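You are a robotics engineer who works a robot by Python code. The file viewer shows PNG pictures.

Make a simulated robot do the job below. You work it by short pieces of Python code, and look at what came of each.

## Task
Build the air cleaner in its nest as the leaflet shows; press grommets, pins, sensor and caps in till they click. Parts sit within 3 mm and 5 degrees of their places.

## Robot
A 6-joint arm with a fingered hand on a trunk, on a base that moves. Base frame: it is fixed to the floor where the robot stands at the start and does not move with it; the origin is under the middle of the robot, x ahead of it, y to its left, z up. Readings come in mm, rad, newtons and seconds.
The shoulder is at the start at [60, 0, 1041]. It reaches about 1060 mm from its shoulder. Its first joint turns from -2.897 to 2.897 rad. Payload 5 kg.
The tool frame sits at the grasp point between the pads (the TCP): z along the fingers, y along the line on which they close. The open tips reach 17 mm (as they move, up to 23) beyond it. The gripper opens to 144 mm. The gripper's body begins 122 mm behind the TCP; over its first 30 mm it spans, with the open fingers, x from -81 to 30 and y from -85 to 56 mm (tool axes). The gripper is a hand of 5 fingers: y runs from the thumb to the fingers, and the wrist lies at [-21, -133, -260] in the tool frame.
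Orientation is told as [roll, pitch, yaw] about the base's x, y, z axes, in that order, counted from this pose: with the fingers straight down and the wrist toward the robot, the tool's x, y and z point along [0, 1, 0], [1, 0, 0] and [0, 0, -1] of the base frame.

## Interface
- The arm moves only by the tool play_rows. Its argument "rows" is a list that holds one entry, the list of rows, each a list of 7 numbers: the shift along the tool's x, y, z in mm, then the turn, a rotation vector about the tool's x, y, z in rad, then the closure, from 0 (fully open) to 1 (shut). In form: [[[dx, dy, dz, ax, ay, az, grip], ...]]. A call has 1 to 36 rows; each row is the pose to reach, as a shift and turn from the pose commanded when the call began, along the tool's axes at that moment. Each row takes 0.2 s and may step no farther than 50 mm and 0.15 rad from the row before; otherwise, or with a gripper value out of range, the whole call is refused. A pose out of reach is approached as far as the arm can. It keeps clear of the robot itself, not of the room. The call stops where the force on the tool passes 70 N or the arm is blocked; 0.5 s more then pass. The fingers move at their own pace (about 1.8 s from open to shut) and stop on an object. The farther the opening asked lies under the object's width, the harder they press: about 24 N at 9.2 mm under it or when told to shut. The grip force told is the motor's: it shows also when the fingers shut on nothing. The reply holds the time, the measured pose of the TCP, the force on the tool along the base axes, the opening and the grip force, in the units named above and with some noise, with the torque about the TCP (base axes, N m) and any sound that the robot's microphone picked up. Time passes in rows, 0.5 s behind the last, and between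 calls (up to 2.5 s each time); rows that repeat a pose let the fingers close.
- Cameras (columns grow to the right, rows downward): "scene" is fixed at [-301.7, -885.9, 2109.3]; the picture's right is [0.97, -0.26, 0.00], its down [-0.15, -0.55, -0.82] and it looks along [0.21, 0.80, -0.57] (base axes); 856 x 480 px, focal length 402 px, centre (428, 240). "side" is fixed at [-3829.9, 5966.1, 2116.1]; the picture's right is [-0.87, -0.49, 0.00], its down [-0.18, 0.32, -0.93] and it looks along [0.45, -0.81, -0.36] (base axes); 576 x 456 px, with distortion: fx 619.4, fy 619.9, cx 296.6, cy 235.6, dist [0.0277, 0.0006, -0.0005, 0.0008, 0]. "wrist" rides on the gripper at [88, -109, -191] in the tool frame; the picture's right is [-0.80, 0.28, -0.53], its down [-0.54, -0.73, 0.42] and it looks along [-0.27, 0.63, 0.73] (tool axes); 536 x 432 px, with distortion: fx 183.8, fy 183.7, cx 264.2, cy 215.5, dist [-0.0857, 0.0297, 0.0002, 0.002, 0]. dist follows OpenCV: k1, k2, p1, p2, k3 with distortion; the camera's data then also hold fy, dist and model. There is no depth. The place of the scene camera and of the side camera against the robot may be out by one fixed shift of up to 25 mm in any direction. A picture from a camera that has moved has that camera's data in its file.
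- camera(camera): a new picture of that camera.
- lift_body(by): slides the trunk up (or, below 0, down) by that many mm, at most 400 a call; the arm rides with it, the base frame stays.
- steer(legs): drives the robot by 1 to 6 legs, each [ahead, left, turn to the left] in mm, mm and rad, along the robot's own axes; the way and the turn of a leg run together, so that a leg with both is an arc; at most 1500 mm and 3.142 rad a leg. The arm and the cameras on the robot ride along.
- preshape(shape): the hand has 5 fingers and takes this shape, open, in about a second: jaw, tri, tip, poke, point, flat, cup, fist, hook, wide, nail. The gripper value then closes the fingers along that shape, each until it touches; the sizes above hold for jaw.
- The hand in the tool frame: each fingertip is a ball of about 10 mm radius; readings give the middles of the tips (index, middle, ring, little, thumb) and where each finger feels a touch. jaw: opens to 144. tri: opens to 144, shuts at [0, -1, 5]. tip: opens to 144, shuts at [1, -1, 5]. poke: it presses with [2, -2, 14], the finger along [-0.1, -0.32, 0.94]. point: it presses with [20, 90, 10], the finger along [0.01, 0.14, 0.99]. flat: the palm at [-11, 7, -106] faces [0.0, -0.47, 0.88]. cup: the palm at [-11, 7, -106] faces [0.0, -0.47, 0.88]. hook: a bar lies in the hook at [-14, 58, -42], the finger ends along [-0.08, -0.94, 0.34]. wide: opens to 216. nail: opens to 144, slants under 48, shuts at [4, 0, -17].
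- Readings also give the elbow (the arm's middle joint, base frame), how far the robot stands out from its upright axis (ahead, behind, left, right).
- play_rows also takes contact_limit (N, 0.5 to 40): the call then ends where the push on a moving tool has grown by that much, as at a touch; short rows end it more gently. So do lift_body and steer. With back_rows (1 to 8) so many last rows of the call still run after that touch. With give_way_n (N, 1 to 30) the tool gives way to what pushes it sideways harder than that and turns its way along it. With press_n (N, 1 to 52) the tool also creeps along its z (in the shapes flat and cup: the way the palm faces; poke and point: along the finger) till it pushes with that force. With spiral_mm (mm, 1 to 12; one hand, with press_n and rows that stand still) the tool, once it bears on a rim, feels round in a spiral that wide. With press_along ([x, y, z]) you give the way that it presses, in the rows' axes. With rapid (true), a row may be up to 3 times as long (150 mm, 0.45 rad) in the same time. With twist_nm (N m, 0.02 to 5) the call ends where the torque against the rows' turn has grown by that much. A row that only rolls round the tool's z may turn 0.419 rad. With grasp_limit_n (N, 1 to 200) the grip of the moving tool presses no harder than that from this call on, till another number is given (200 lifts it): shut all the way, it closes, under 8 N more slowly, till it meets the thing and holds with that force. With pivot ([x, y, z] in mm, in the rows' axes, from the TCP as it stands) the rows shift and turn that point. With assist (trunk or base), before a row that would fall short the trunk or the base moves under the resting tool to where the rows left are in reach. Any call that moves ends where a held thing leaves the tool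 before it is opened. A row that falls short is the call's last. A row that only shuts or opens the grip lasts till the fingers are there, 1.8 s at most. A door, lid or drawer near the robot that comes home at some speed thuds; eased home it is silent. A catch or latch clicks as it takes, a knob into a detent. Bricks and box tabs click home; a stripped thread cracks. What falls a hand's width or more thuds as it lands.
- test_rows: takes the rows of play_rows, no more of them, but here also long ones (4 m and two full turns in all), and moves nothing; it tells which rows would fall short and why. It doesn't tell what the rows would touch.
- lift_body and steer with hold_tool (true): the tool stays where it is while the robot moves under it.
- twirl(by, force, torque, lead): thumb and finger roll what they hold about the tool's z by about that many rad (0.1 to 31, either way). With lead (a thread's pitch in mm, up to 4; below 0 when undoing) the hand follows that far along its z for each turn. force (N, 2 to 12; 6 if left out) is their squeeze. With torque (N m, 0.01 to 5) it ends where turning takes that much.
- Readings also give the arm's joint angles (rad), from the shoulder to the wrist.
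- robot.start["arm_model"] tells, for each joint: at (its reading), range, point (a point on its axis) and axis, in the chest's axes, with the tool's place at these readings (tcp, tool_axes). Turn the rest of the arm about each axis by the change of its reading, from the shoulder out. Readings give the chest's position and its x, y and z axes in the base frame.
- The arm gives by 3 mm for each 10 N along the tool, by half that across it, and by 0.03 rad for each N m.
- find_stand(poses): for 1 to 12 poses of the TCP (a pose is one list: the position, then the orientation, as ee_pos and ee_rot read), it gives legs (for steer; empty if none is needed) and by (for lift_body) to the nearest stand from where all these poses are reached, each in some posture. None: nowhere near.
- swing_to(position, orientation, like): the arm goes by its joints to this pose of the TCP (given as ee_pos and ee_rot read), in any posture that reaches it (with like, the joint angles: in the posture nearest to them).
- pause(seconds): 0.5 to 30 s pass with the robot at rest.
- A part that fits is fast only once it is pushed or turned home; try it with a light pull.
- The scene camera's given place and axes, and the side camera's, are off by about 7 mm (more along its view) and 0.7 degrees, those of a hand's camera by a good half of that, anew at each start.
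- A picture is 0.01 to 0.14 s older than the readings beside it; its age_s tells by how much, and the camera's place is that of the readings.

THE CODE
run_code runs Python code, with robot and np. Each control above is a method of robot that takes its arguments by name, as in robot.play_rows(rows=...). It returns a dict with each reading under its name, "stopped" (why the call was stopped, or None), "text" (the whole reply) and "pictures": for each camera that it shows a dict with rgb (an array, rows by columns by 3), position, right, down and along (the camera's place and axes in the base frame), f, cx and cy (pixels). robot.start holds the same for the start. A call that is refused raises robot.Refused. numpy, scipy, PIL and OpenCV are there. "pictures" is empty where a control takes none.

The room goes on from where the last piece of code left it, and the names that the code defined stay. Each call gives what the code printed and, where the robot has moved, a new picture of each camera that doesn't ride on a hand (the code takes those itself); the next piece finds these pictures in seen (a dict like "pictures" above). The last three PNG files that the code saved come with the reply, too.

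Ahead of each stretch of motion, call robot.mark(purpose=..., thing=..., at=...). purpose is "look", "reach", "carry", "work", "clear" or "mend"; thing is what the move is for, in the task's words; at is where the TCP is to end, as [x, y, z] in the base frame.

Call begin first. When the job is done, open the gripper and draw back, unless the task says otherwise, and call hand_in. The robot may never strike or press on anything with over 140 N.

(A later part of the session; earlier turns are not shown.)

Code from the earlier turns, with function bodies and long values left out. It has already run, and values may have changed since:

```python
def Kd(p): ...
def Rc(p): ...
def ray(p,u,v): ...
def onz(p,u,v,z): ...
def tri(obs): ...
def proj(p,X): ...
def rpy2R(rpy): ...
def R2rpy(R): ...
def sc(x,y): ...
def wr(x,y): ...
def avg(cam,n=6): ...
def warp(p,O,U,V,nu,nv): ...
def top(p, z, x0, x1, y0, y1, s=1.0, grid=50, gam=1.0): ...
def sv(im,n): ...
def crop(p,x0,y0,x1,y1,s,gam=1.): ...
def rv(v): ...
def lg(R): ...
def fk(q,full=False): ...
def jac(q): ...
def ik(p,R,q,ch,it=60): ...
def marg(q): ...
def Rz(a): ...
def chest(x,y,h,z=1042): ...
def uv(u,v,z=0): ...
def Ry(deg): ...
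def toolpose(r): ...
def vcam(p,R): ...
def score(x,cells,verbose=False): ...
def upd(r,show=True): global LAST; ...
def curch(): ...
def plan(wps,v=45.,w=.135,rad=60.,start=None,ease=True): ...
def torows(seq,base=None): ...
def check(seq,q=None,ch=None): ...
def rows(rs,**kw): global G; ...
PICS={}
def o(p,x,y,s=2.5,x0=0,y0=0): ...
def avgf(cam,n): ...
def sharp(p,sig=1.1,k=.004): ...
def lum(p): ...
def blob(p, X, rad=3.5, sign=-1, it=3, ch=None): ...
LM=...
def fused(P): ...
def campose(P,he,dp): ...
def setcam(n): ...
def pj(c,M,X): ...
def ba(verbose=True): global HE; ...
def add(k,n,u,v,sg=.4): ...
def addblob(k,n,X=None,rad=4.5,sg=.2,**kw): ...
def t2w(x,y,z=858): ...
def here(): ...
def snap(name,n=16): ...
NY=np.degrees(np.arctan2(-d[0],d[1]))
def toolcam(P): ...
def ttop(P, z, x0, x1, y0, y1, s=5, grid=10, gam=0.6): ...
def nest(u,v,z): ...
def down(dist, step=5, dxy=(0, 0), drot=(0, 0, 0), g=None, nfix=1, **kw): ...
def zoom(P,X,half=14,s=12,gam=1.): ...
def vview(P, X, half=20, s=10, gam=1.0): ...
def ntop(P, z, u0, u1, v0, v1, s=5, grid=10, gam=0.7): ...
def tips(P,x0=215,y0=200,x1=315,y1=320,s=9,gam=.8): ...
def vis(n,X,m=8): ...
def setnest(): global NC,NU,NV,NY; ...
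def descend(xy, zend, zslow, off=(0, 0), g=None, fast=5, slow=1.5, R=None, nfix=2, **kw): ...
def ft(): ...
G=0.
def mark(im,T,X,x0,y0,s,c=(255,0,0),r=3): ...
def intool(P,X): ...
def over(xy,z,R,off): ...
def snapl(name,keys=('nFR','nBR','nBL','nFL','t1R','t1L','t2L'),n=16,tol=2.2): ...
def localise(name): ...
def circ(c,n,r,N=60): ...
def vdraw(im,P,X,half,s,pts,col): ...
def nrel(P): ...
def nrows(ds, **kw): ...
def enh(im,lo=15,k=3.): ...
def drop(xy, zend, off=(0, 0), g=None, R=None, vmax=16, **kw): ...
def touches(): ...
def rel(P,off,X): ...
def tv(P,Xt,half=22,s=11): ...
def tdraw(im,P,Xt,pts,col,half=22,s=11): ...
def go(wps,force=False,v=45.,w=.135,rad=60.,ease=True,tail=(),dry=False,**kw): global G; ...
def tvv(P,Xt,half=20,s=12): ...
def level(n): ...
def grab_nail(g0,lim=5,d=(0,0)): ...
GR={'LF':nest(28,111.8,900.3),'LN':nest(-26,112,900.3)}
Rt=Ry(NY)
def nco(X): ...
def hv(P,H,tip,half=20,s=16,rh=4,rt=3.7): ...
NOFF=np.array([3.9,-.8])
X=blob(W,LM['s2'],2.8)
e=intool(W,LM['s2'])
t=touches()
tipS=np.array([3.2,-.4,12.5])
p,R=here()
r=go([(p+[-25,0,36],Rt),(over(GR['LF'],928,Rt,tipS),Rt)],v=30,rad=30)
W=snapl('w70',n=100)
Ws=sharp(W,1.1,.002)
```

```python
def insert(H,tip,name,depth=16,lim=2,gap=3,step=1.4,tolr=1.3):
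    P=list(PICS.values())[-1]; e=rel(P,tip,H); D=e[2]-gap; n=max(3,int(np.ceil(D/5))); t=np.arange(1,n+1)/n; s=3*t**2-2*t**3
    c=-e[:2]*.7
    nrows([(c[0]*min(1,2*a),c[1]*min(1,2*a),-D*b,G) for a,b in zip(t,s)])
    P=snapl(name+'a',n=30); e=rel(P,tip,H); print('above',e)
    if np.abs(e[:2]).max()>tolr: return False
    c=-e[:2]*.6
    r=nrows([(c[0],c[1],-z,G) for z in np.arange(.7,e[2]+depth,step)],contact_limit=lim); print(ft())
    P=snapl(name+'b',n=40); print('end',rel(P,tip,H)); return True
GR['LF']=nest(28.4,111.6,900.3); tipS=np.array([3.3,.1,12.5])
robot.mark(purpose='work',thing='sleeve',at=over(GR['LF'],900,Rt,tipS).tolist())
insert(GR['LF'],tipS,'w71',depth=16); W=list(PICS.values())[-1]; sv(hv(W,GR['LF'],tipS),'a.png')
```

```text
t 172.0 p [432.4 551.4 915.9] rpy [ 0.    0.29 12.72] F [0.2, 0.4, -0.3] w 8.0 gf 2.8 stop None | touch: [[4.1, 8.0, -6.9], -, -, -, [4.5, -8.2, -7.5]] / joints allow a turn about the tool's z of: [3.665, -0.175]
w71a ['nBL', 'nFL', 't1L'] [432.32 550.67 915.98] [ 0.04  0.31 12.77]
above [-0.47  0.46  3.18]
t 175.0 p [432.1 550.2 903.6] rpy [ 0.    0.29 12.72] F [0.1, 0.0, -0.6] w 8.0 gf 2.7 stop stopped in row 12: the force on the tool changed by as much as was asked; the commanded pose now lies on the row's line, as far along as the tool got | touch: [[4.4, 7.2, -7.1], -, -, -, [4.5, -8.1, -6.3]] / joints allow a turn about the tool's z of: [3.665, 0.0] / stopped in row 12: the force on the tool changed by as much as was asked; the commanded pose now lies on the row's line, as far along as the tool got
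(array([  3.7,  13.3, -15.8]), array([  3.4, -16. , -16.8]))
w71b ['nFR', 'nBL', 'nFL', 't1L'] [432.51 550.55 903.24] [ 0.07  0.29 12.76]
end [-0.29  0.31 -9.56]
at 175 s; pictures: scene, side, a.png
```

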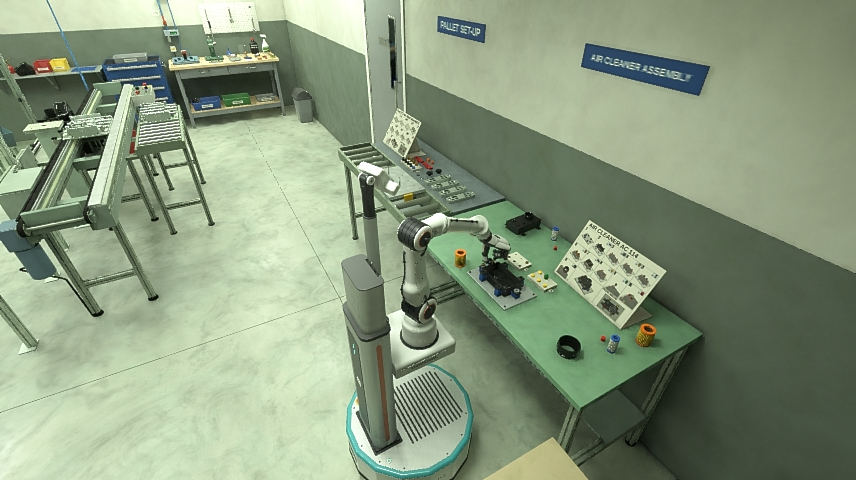

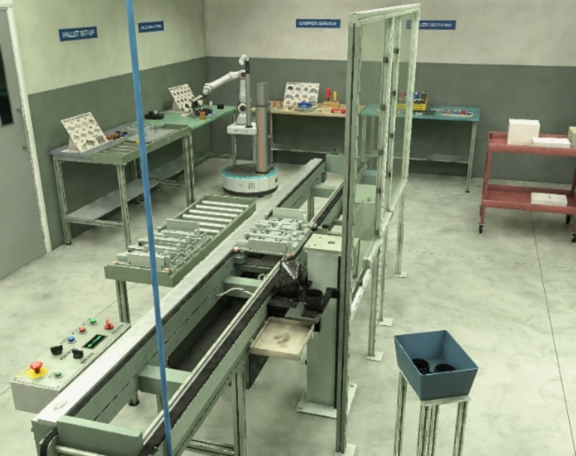

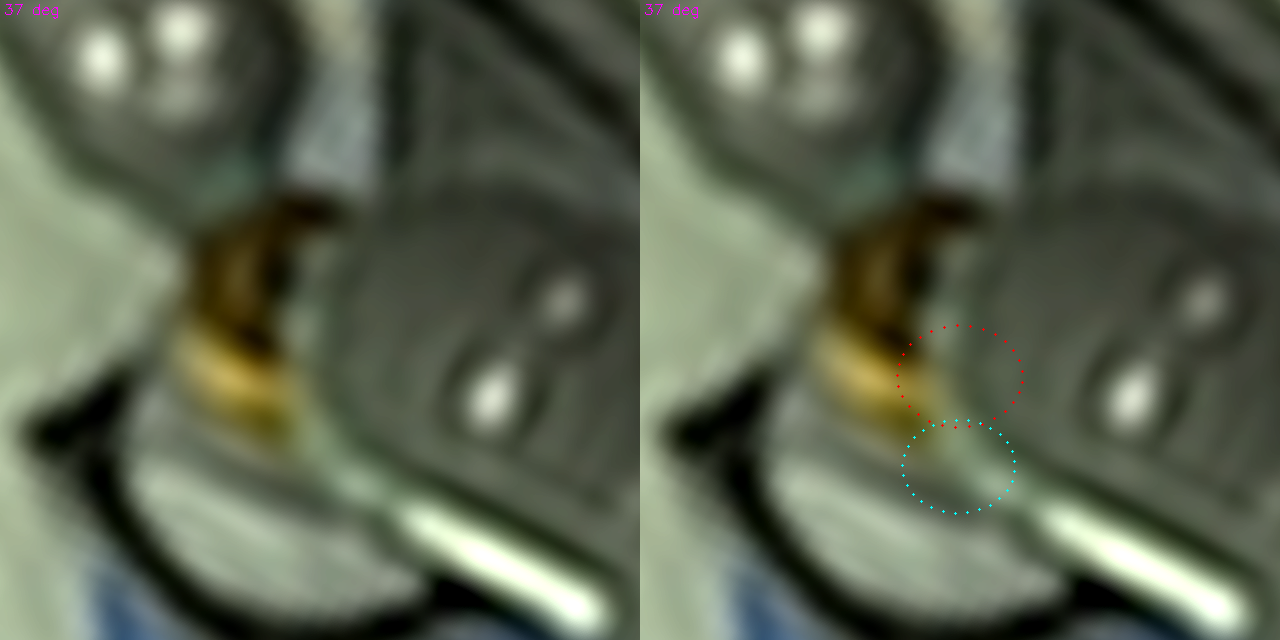

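```python
robot.mark(purpose='clear',thing='sleeve',at=nest(70,105,935).tolist())
r=nrows([(0,0,.8,.88),(0,0,.8,.87)])
p,R=here()
r=go([(p+[0,0,22],Rt),(nest(70,100,935),Rt)],v=28,rad=15)
W=snapl('w72',n=60)
sv(np.hstack([ntop(W,909.3,-50,50,85,135,9,5,.7),enh(vview(W,GR['LF']+[0,0,4],25,18),0,1.6)]),'a.png')
```

```text
t 177.1 p [435.  551.4 902.3] rpy [ 0.    0.29 12.72] F [0.3, -0.4, 0.1] w 18.7 gf 0.2 stop None | joints allow a turn about the tool's z of: [3.665, 0.0]
rows 4 maxerr 0.0000 minsv 0.23 minmarg 0.41 maxdq 0.07 qend [-0.26 -0.08  0.    2.03 -0.48  0.69  0.3 ]
t 178.2 p [473.3 552.7 935.8] rpy [-0.11  0.06 12.89] F [1.2, 0.0, 0.6] w 18.7 gf 0.1 stop None | joints allow a turn about the tool's z of: [2.443, -0.175]
w72 ['nBL', 'nFL', 't1L'] [472.95 551.84 935.25] [-0.15  0.1  12.89]
at 178 s; pictures: scene, side, a.png
```

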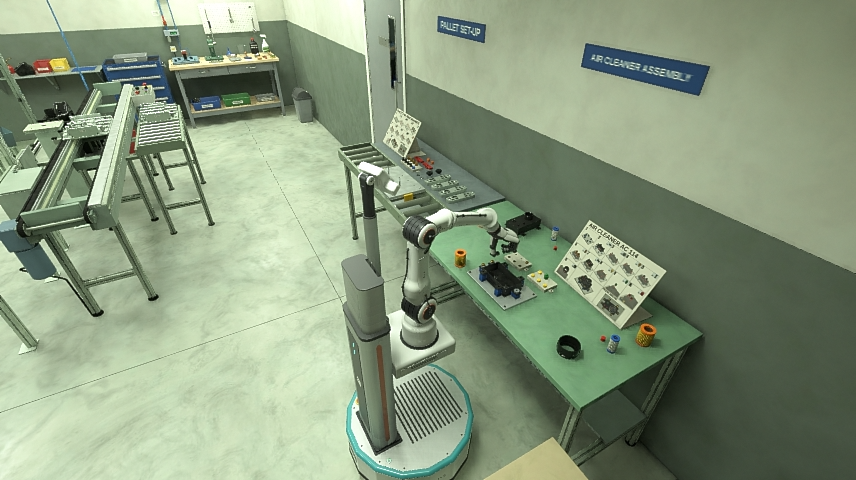

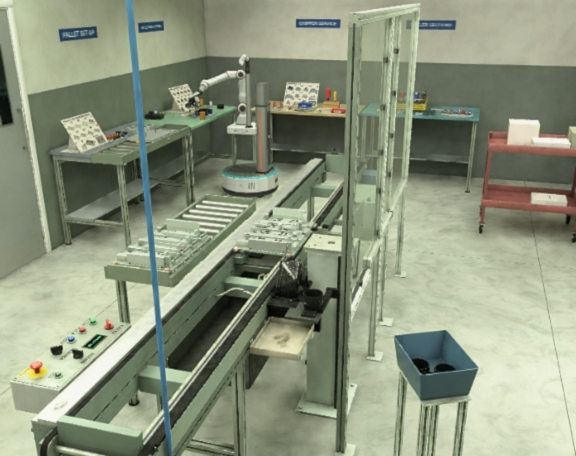

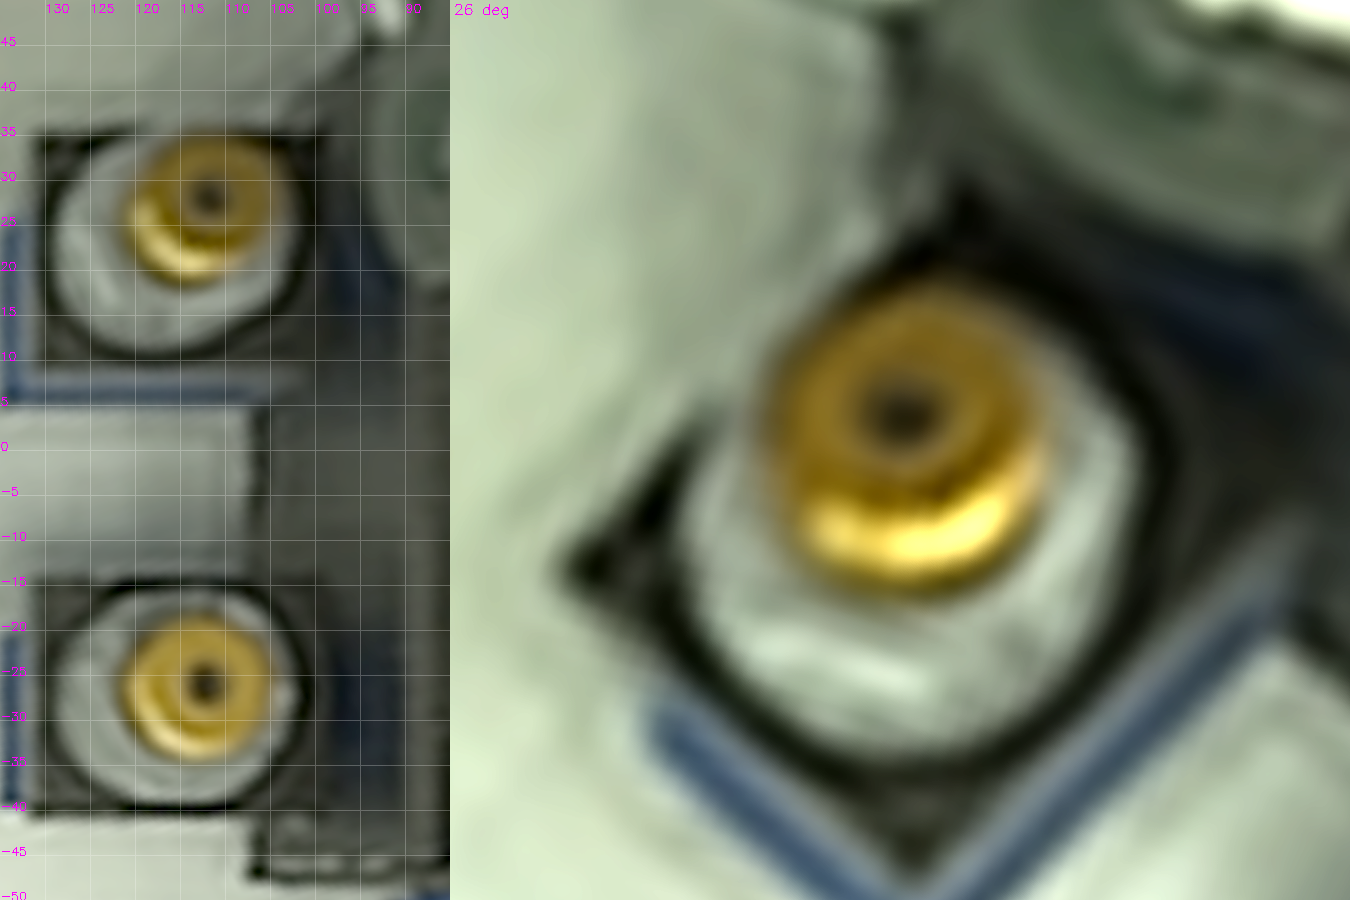

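```python
robot.mark(purpose='reach',thing='sleeve',at=over(LM['s3'],861,Rt,NOFF).tolist())
NOFF=np.array([3.9,0.])
r=go([(over(LM['s3'],918,Rt,NOFF),Rt,.87),(over(LM['s3'],892,Rt,NOFF),Rt)],v=36,rad=25)
W=snapl('w73',n=30); X=blob(W,LM['s3'],2.8); print(X,LM['s3'])
def drop(xy,zend,off=(0,0),g=None,R=None,vmax=16,gain=.75,**kw):
    p,R_=here(); g=G if g is None else g; Rt=R_ if R is None else R
    d=np.r_[xy[:2],0]-Rt@np.r_[off[:2],0]-p; d[2]=0; dr=lg(R_.T@Rt); D=zend-p[2]
    nd=np.linalg.norm(d); d*=max(gain,1-.8/max(nd,1e-6))
    n=max(2,int(np.ceil(abs(D)*1.5/vmax))); t=np.arange(1,n+1)/n; s=3*t**2-2*t**3; k=np.minimum(1,t*2)
    print('corr',d[:2],'rows',n)
    return rows([[*(R_.T@(d*a+[0,0,D*b])),*(dr*a),g] for a,b in zip(k,s)],**kw)
r=drop(LM['s3'],864,NOFF,vmax=14); print(ft())
W=snapl('w74',n=30); e=intool(W,LM['s3']); print(e)
sv(ttop(W,e[2],-20,25,-25,25,14,5,.7),'a.png')
```

```text
rows 7 maxerr 0.0000 minsv 0.24 minmarg 0.57 maxdq 0.08 qend [-0.1   0.28  0.    1.7  -0.3   0.6   0.07]
t 180.1 p [618.5 532.7 891.9] rpy [ 0.17 -0.17 12.83] F [0.0, -0.1, -0.8] w 18.7 gf 0.0 stop None | joints allow a turn about the tool's z of: [1.92, 0.0]
w73 ['nBR', 'nBL', 't1L'] [618.   533.72 891.93] [ 0.19 -0.24 12.84]
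(array([253.24, 252.68]), array([616.43, 538.52, 874.94]), np.float32(31.333336)) [615.98 537.99 874.94]
corr [-0.86  0.35] rows 3
t 181.2 p [617.8 532.2 864.3] rpy [ 0.17 -0.17 12.83] F [-0.4, 0.4, 0.3] w 18.7 gf 0.1 stop None | joints allow a turn about the tool's z of: [2.094, 0.0]
(array([  4.2,  20.1, -14.7]), array([  2.3, -21.2, -16.7]))
w74 ['nBL', 't1L'] [616.8  533.91 864.11] [ 0.2  -0.2  12.78]
[  4.2    0.15 -10.82]
at 181 s; pictures: scene, side, a.png
```

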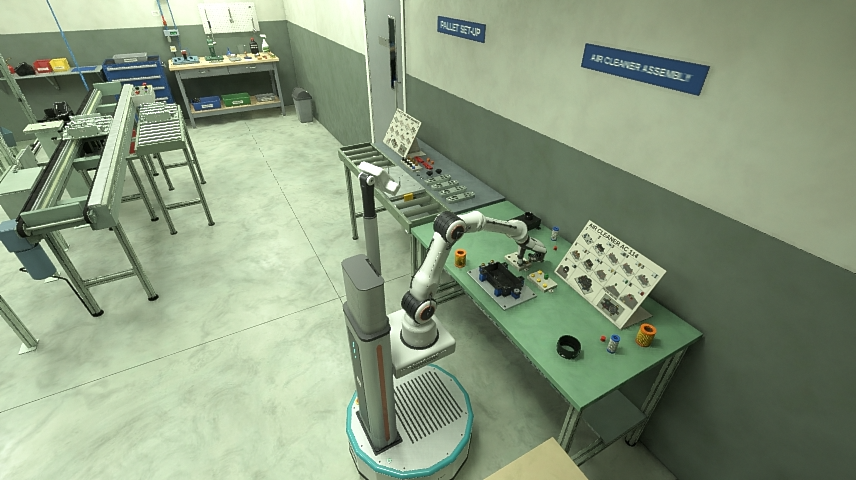

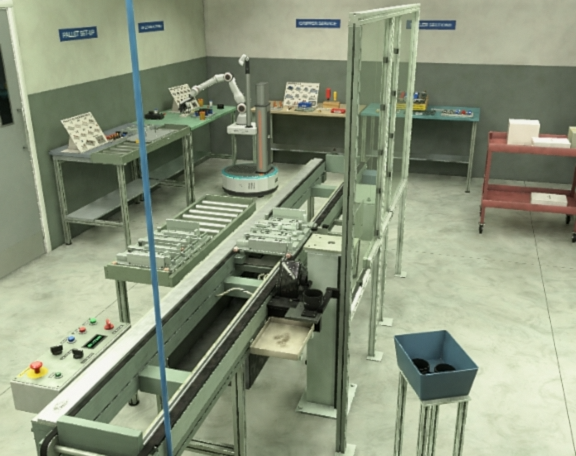

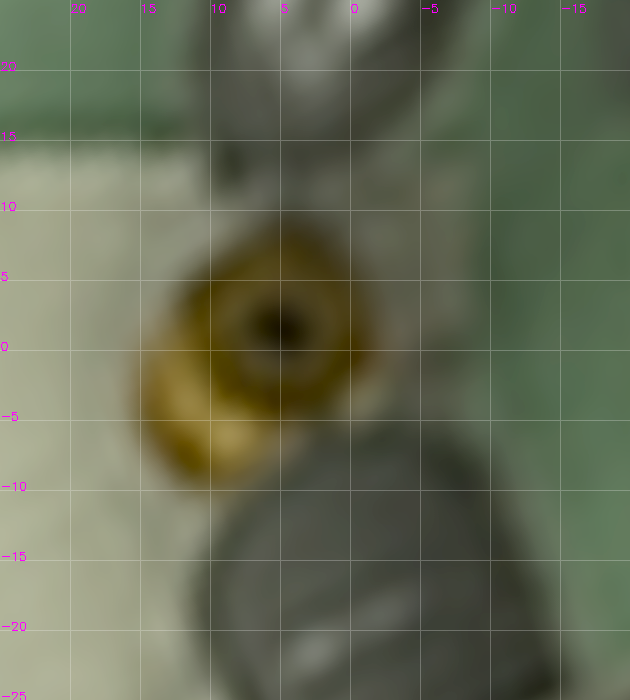

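```python
robot.mark(purpose="reach", thing="brass sleeve", at=[617,535,862])
r=rows([[.8,.9,1.5,0,0,0,.88]]+[[.8,.9,2.5,0,0,0,.88]]*3+[[.8,.9,2.5,0,0,0,1.]],press_n=3,grasp_limit_n=5)
print(r['text'])
print(touches())
import inspect
```

```text
t 182.7 p [620.4 535.3 861.4] rpy [ 0.17 -0.52 12.83] F [1.7, -2.5, 2.9] w 11.7 gf 5.3 stop None | mean force: [0.97, -0.87, 3.89] / touch: [[8.5, 9.3, -6.4], -, -, -, [5.0, -9.5, -12.9]] / joints allow a turn about the tool's z of: [2.094, 0.0]
time_s: 182.7
ee_pos: [620.4, 535.3, 861.4]
ee_rot: [0.003, -0.009, 0.224]
wrist_force: [1.7, -2.5, 2.9]
mean force: [0.97, -0.87, 3.89]
ft_torque: [0.05, -0.03, -0.05]
width: 11.7
gripper_force: 5.3
shape: nail
fingertips: [[3.8, 15.5, -16.0], [-12.7, -4.6, -67.1], [-34.7, -10.0, -78.7], [-51.7, -11.7, -88.0], [3.5, -17.5, -18.5]]
touch: [[8.5, 9.3, -6.4], -, -, -, [5.0, -9.5, -12.9]]
joint angles: [-0.099, 0.314, 0.0, 1.742, -0.295, 0.508, 0.119]
elbow: [135.5, 353.6, 1278.2]
joints allow a turn about the tool's z of: [2.094, 0.0]
trunk travel left (down, up): [-363.0, 227.0]
robot x, y, heading: [-63.4, 290.4, 0.246]
stands out: [798.0, 319.0, 319.0, 319.0]
chest position: [-63.2, 290.6, 954.9]
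chest axes: [[0.9703, 0.2419, -0.0012], [-0.2419, 0.9703, -0.0004], [0.001, 0.0007, 1.0]]
[[8.5, 9.3, -6.4], None, None, None, [5.0, -9.5, -12.9]]
at 183 s; pictures: scene, side
```

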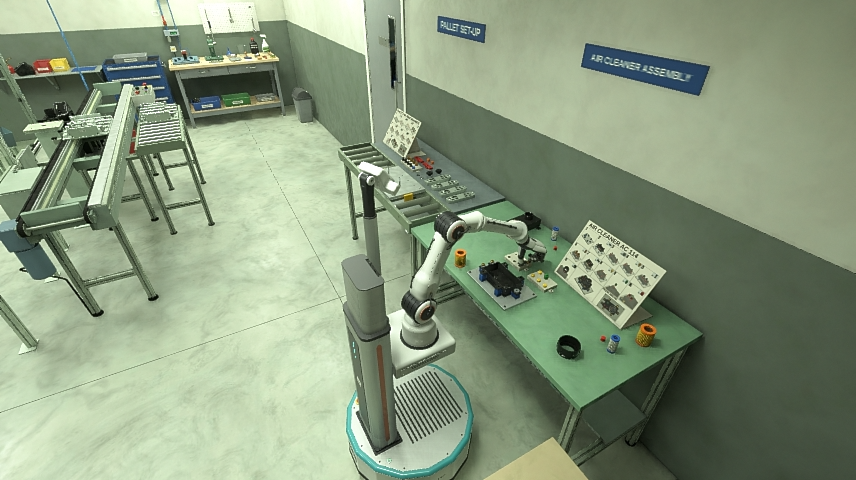

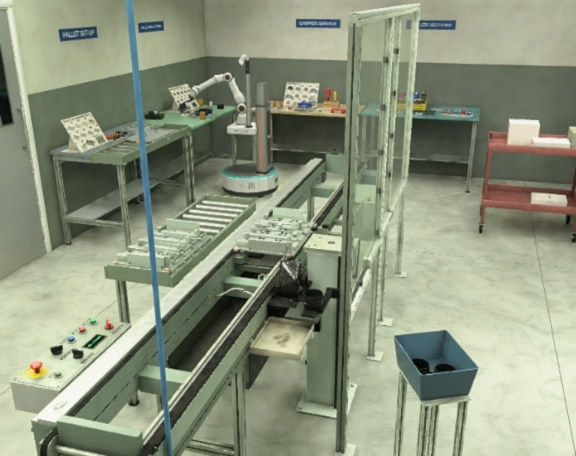

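```python
robot.mark(purpose="carry", thing="brass sleeve", at=[455,330,912])
r=nrows([(0,0,z,1) for z in (3,9,16,24,32)])
print(touches())
W=snapl('w75',n=30)
sv(ttop(W,-14,-30,40,-35,35,12,5),'a.png'); sv(crop(W['rgb'],180,120,400,330,5) if False else W['rgb'],'b.png')
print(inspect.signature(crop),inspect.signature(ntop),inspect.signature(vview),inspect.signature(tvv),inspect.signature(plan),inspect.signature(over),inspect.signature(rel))
```

```text
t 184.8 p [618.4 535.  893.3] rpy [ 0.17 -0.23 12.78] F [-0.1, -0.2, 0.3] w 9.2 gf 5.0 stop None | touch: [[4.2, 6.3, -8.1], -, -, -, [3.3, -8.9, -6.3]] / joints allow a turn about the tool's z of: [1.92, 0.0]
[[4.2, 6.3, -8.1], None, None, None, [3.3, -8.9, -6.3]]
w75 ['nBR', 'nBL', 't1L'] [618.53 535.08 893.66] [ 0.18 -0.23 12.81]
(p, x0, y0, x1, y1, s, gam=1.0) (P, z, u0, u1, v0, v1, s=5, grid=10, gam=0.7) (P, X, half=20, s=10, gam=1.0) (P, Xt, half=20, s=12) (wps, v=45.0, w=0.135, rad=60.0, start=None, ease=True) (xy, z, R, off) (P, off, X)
at 185 s; pictures: scene, side, a.png, b.png
```

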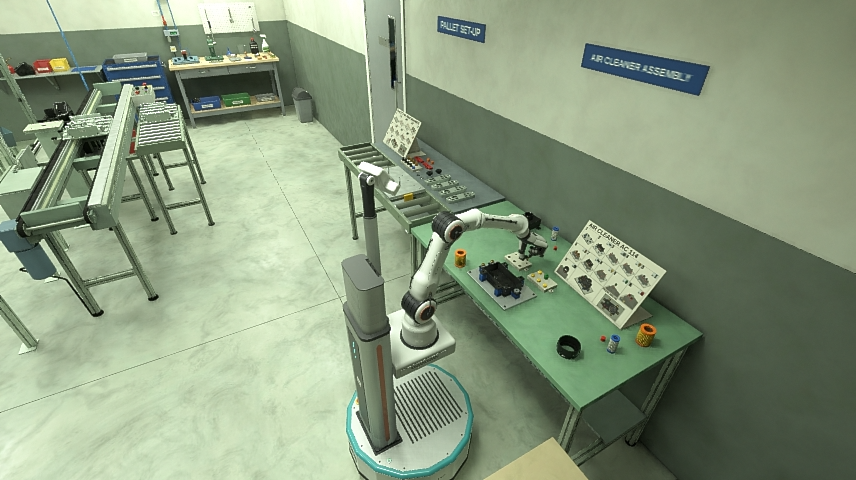

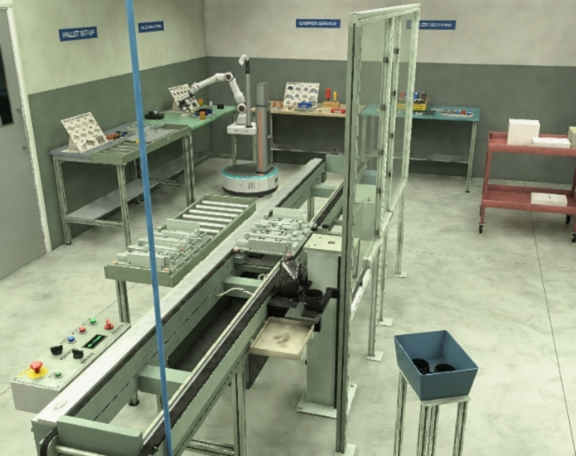

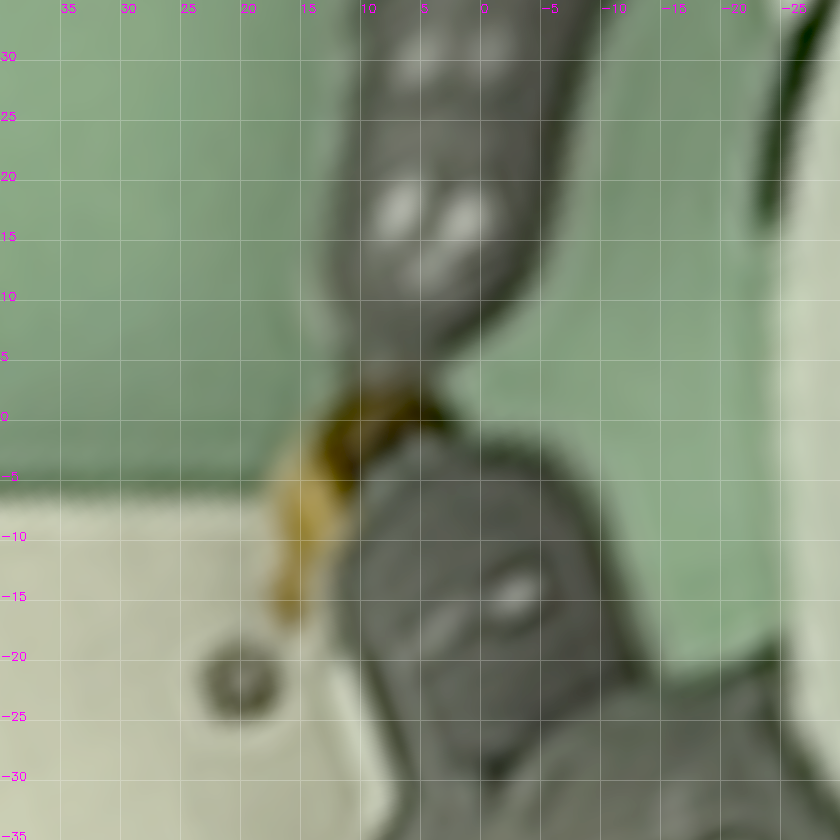

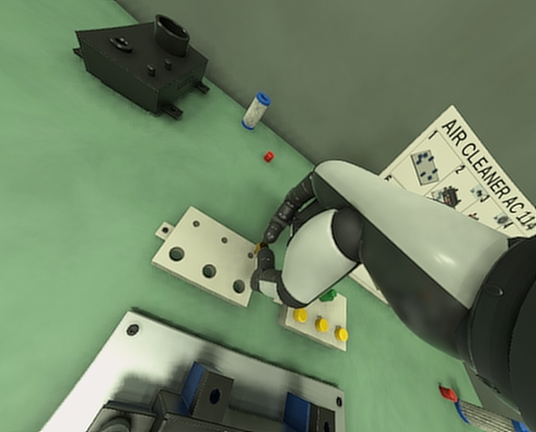

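```python
tip3=(3.2,-0.1,12.5)
HR=nest(1.4,-111.3,900.3)
R=Ry(NY)
pe=over(HR[:2],936,R,tip3[:2])
p0=here()[0]
print(p0,pe)
mid=p0+(pe-p0)*0.25; mid[2]=945
mid2=p0+(pe-p0)*0.8; mid2[2]=946
go([(mid,R,1),(mid2,R,1),(pe,R,1)],v=45)
W=snapl('w76',n=30)
u,X,c=blob(W,HR,4.2); print(nco(X),c,rel(W,tip3,X))
sv(ntop(W,900.3,-40,40,-150,-70,10,5),'a.png'); sv(ttop(W,-14,-30,40,-35,35,8,5),'b.png'); sv(W['rgb'],'c.png')
```

```text
[618.53 535.08 893.66] [456.56 327.17 936.  ]
rows 8 maxerr 0.0000 minsv 0.23 minmarg 0.35 maxdq 0.15 qend [ 0.33 -0.28  0.    2.22  0.14  0.71 -0.7 ]
t 187.5 p [456.  326.9 937.4] rpy [-0.06  0.06 13.29] F [0.1, 0.4, -0.5] w 9.2 gf 4.6 stop None | touch: [[4.1, 6.9, -7.9], -, -, -, [3.8, -8.2, -7.2]] / joints allow a turn about the tool's z of: [0.0, -1.745]
w76 ['nFR', 'nBL', 't1R', 't2L'] [455.79 327.21 936.41] [-0.04 -0.02 13.25]
[   0.76 -110.36  900.3 ] 57.0 [-0.11 -0.75 23.61]
at 188 s; pictures: scene, side, a.png, b.png, c.png
```

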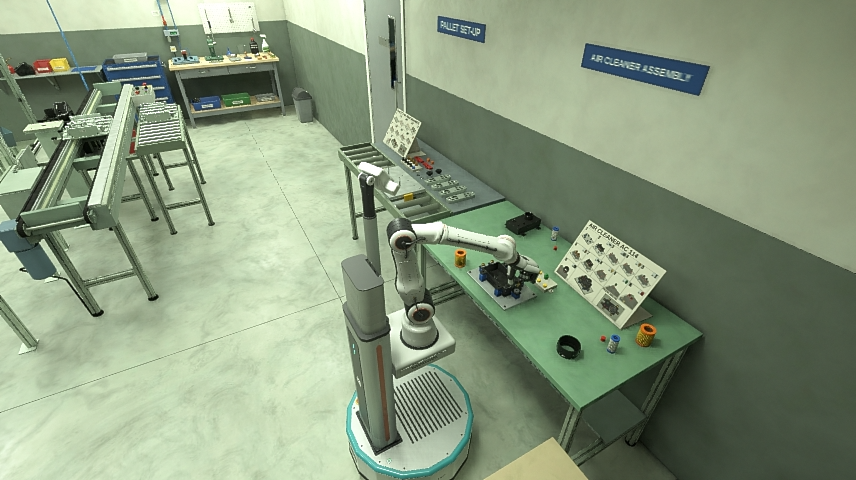

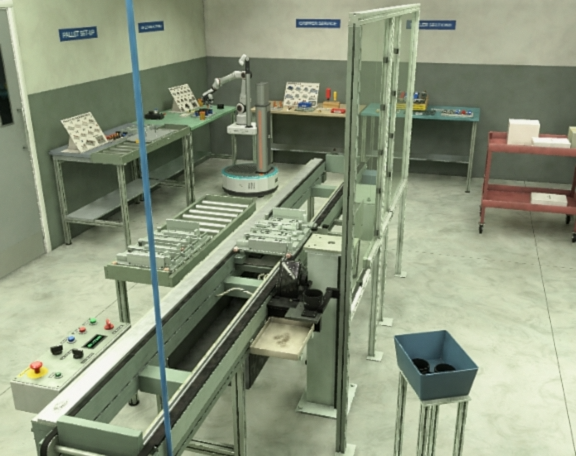

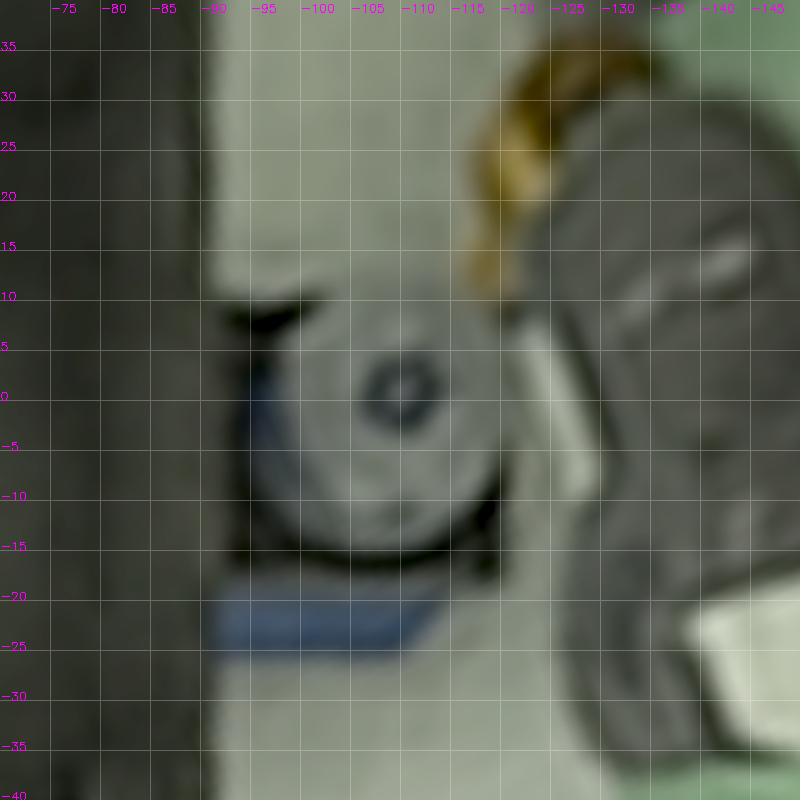

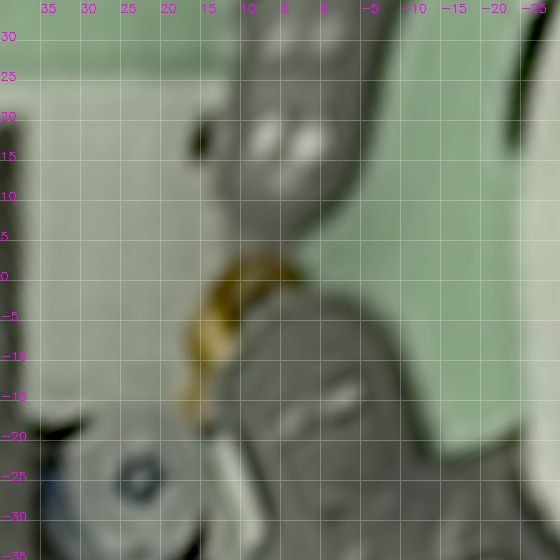

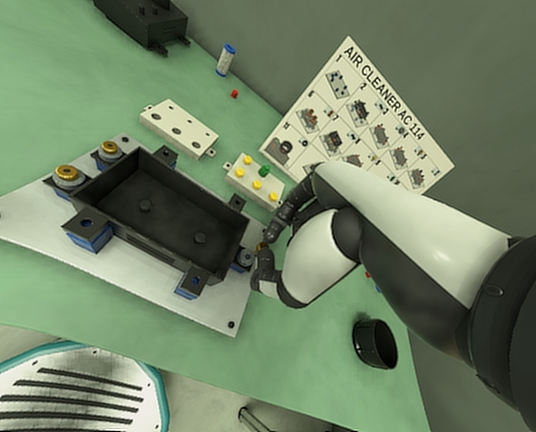

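```python
H3=nest(0.8,-110.3,900.3)
ok=insert(H3,tip3,'w77'); print(ok)
W=list(PICS.values())[-1]
sv(ttop(W,-14,-30,40,-35,35,8,5),'a.png')
```

```text
t 189.0 p [456.  327.2 914.5] rpy [-0.06  0.06 13.29] F [0.3, -0.3, -0.4] w 9.2 gf 4.7 stop None | touch: [[4.5, 7.5, -8.3], -, -, -, [4.0, -9.2, -6.7]] / joints allow a turn about the tool's z of: [0.0, -1.745]
w77a ['nFR', 'nBL', 't1R', 't2L'] [456.34 326.9  914.62] [ 0.01  0.02 13.27]
above [ 0.31 -1.21  1.82]
t 190.5 p [456.6 328.  911.3] rpy [-0.06  0.06 13.29] F [-0.2, 0.2, -0.2] w 9.2 gf 5.2 stop stopped in row 5: the force on the tool changed by as much as was asked; the commanded pose now lies on the row's line, as far along as the tool got | touch: [[3.7, 7.4, -9.5], -, -, -, [3.9, -9.2, -7.9]] / joints allow a turn about the tool's z of: [0.0, -1.745] / stopped in row 5: the force on the tool changed by as much as was asked; the commanded pose now lies on the row's line, as far along as the tool got
(array([  4.3,  14.5, -15.5]), array([  3. , -15.9, -18.5]))
w77b ['nFR', 'nBL', 't1R', 't2L'] [456.31 328.28 911.49] [ 0.02 -0.01 13.28]
end [ 0.59  0.13 -1.31]
True
at 191 s; pictures: scene, side, a.png
```

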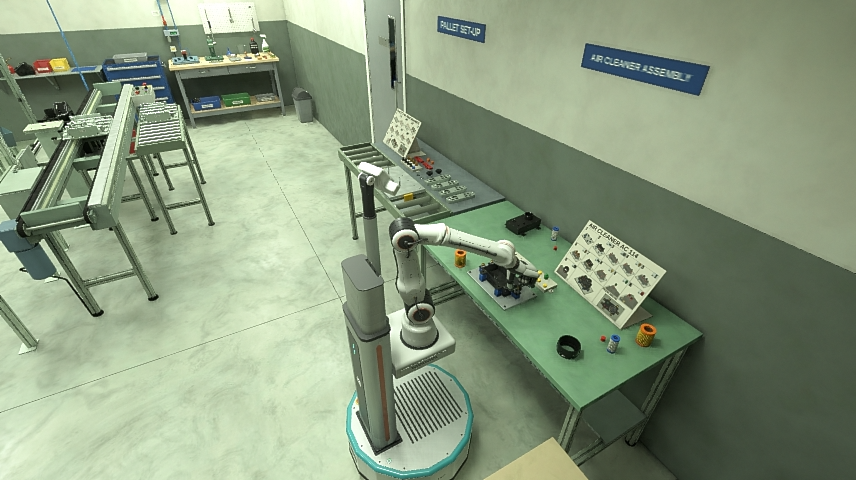

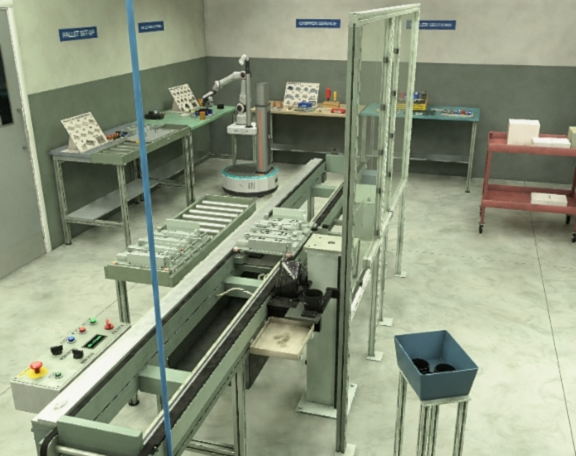

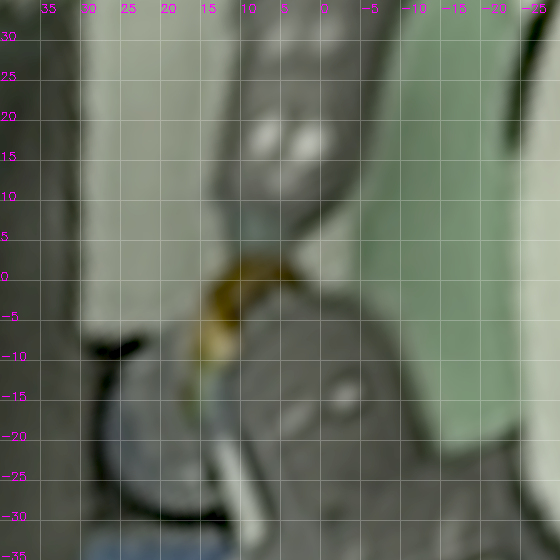

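```python
r=nrows([(-0.2,0,-z,G) for z in np.arange(1,15,1.4)],contact_limit=2.5); print(ft())
W=snapl('w78',n=30); print(rel(W,tip3,H3))
sv(ttop(W,-14,-30,40,-35,35,8,5),'a.png')
```

```text
t 191.6 p [454.9 328.6 910.5] rpy [-0.06  0.06 13.29] F [0.7, -0.3, -0.3] w 9.2 gf 4.5 stop stopped in row 3: the force on the tool changed by as much as was asked; the commanded pose now lies on the row's line, as far along as the tool got | touch: [[3.6, 7.1, -8.5], -, -, -, [4.3, -9.3, -6.8]] / joints allow a turn about the tool's z of: [0.0, -1.745] / stopped in row 3: the force on the tool changed by as much as was asked; the commanded pose now lies on the row's line, as far along as the tool got
(array([  5. ,  13.8, -15.9]), array([  3. , -15.9, -18.5]))
w78 ['nFR', 'nBL', 't1R', 't2L'] [454.92 328.03 911.77] [-0.01 -0.03 13.27]
[-0.82  0.2  -1.03]
at 192 s; pictures: scene, side, a.png
```

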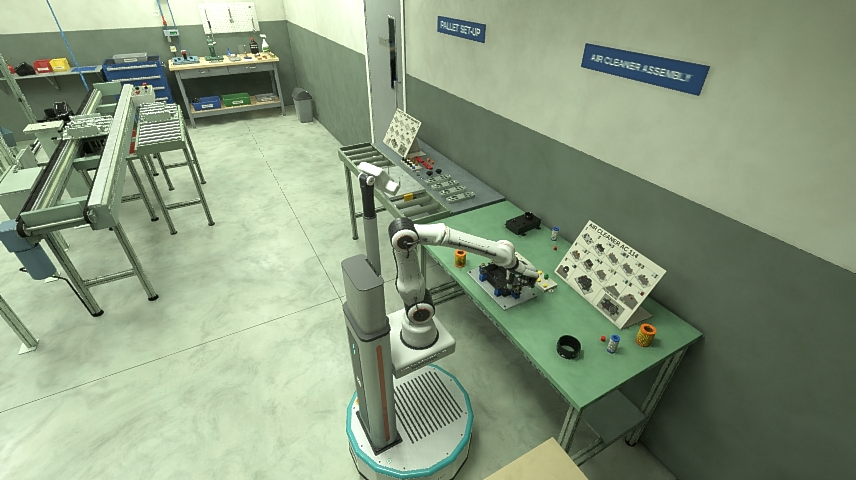

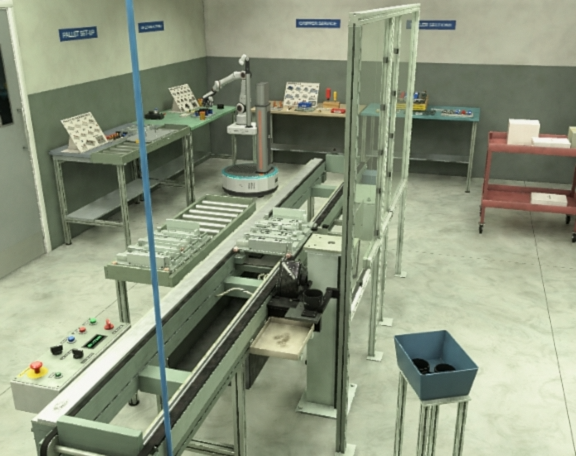

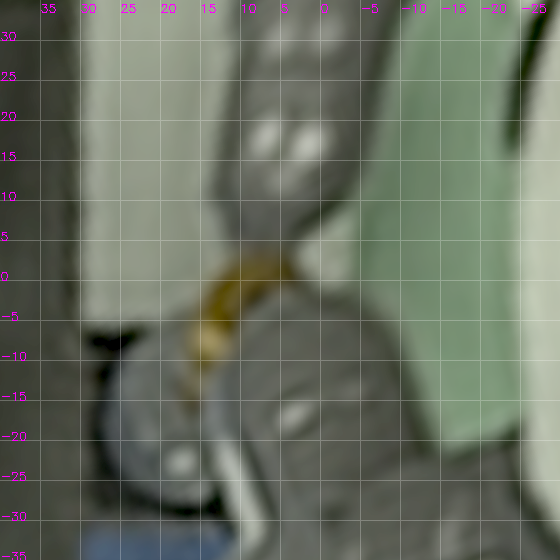

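```python
print(list(PICS.keys())[-22:])
from PIL import Image
def row(ims):
    ims=[np.array(i) for i in ims]; h=max(i.shape[0] for i in ims)
    return np.hstack([np.pad(i,((0,h-i.shape[0]),(0,4),(0,0))) for i in ims])
W=snapl('w79',n=60)
ims=[ttop(PICS[k],12.5,-12,16,-14,22,14,2,.8) for k in ('w75','w76','w77a','w79')]
sv(row(ims),'a.png')
for k in list(PICS.keys())[-22:]: print(k,PICS[k]['tcp'])
```

```text
['w60', 'w61', 'w61b', 'w62', 'w63', 'w64', 'w65', 'w66', 'w67', 'w68', 'w69', 'w70', 'w71a', 'w71b', 'w72', 'w73', 'w74', 'w75', 'w76', 'w77a', 'w77b', 'w78']
w79 ['nFR', 'nBL', 't1R', 't2L'] [454.91 328.03 911.77] [-0.01 -0.03 13.27]
w61 [380.47 541.51 916.16]
w61b [380.47 541.51 916.16]
w62 [380.06 540.42 916.05]
w63 [380.84 539.17 903.51]
w64 [381.15 539.02 900.33]
w65 [434.13 548.1  934.52]
w66 [610.64 576.44 892.13]
w67 [606.31 575.18 865.21]
w68 [607.66 575.66 860.61]
w69 [607.49 575.24 891.86]
w70 [432.23 550.48 928.77]
w71a [432.32 550.67 915.98]
w71b [432.51 550.55 903.24]
w72 [472.95 551.84 935.25]
w73 [618.   533.72 891.93]
w74 [616.8  533.91 864.11]
w75 [618.53 535.08 893.66]
w76 [455.79 327.21 936.41]
w77a [456.34 326.9  914.62]
w77b [456.31 328.28 911.49]
w78 [454.92 328.03 911.77]
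w79 [454.91 328.03 911.77]
at 192 s; pictures: a.png
```

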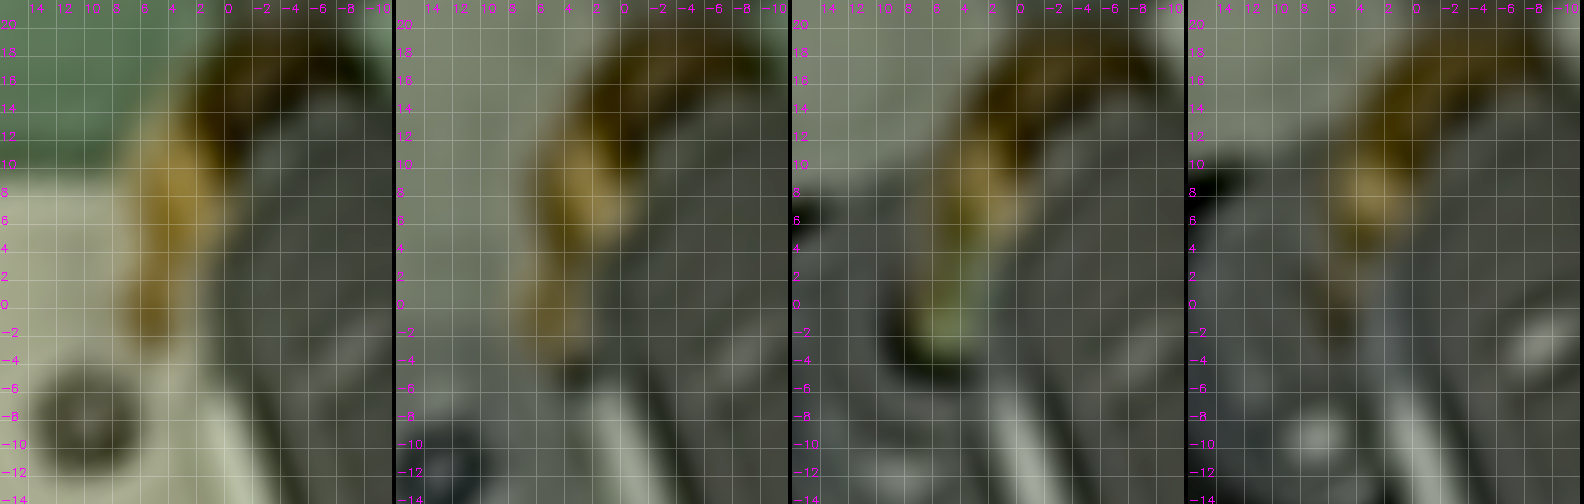

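```python
ims=[ttop(PICS[k],12.5,-12,16,-14,22,14,2,.8) for k in ('w62','w69','w70','w71a')]
sv(row(ims),'a.png')
def yimg(P,z=12.5,box=(-8,14,-10,16),s=16):
    im=np.array(ttop(P,z,*box,s,1000,1.)).astype(np.float32)
    y=(im[...,0]+im[...,1])/2-im[...,2]
    return np.clip(y*4,0,255).astype(np.uint8)[...,None].repeat(3,2)
ims=[ttop(PICS[k],12.5,-8,14,-10,16,16,2,.6) for k in ('w77a','w77b','w78','w79')]
sv(row(ims),'b.png')
```

```text
at 192 s; pictures: a.png, b.png
```

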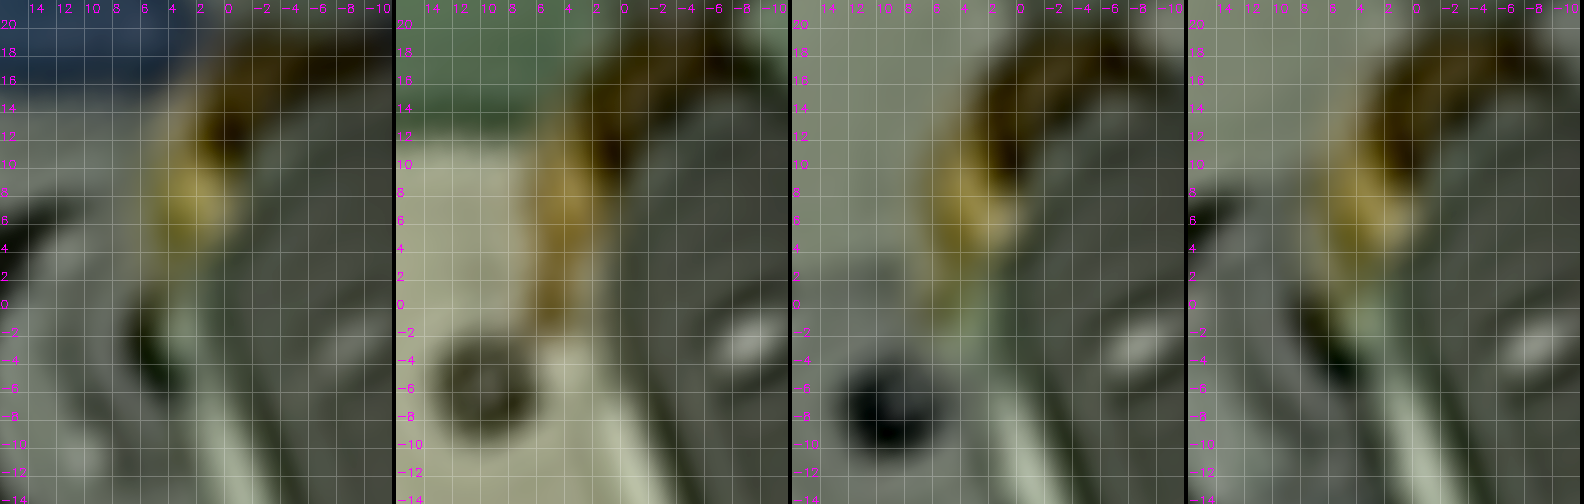

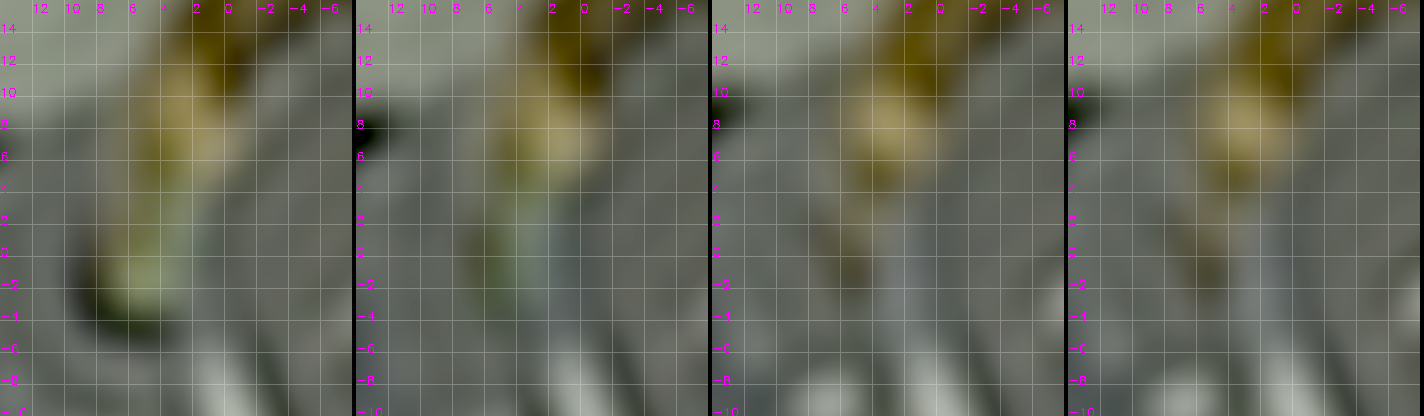

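```python
r=nrows([(0.3,-0.3,1.2,G),(0.9,-0.8,1.5,G),(0.9,-0.8,1.2,G)]+[(0.9,-0.8,-z,G) for z in np.arange(0,13,1.2)],contact_limit=2.5); print(ft())
W=snapl('w80',n=50); print(rel(W,tip3,H3))
sv(row([ttop(PICS[k],12.5,-12,16,-14,22,14,2,.8) for k in ('w79','w80')]),'a.png')
```

```text
t 195.1 p [456.9 327.  900.2] rpy [-0.06  0.06 13.29] F [-0.5, -1.6, -0.5] w 8.0 gf 5.1 stop stopped in row 14: the force on the tool changed by as much as was asked; the commanded pose now lies on the row's line, as far along as the tool got | touch: [[5.0, 6.6, -6.4], -, -, -, [5.3, -8.4, -8.8]] / joints allow a turn about the tool's z of: [0.0, -1.745] / stopped in row 14: the force on the tool changed by as much as was asked; the commanded pose now lies on the row's line, as far along as the tool got
(array([  4.8,  13.6, -16.1]), array([  3. , -15.9, -18.5]))
w80 ['nFR', 'nBL', 't1R', 't2L'] [456.58 327.1  900.67] [-0.02  0.   13.29]
[  0.58  -1.08 -12.13]
at 195 s; pictures: scene, side, a.png
```

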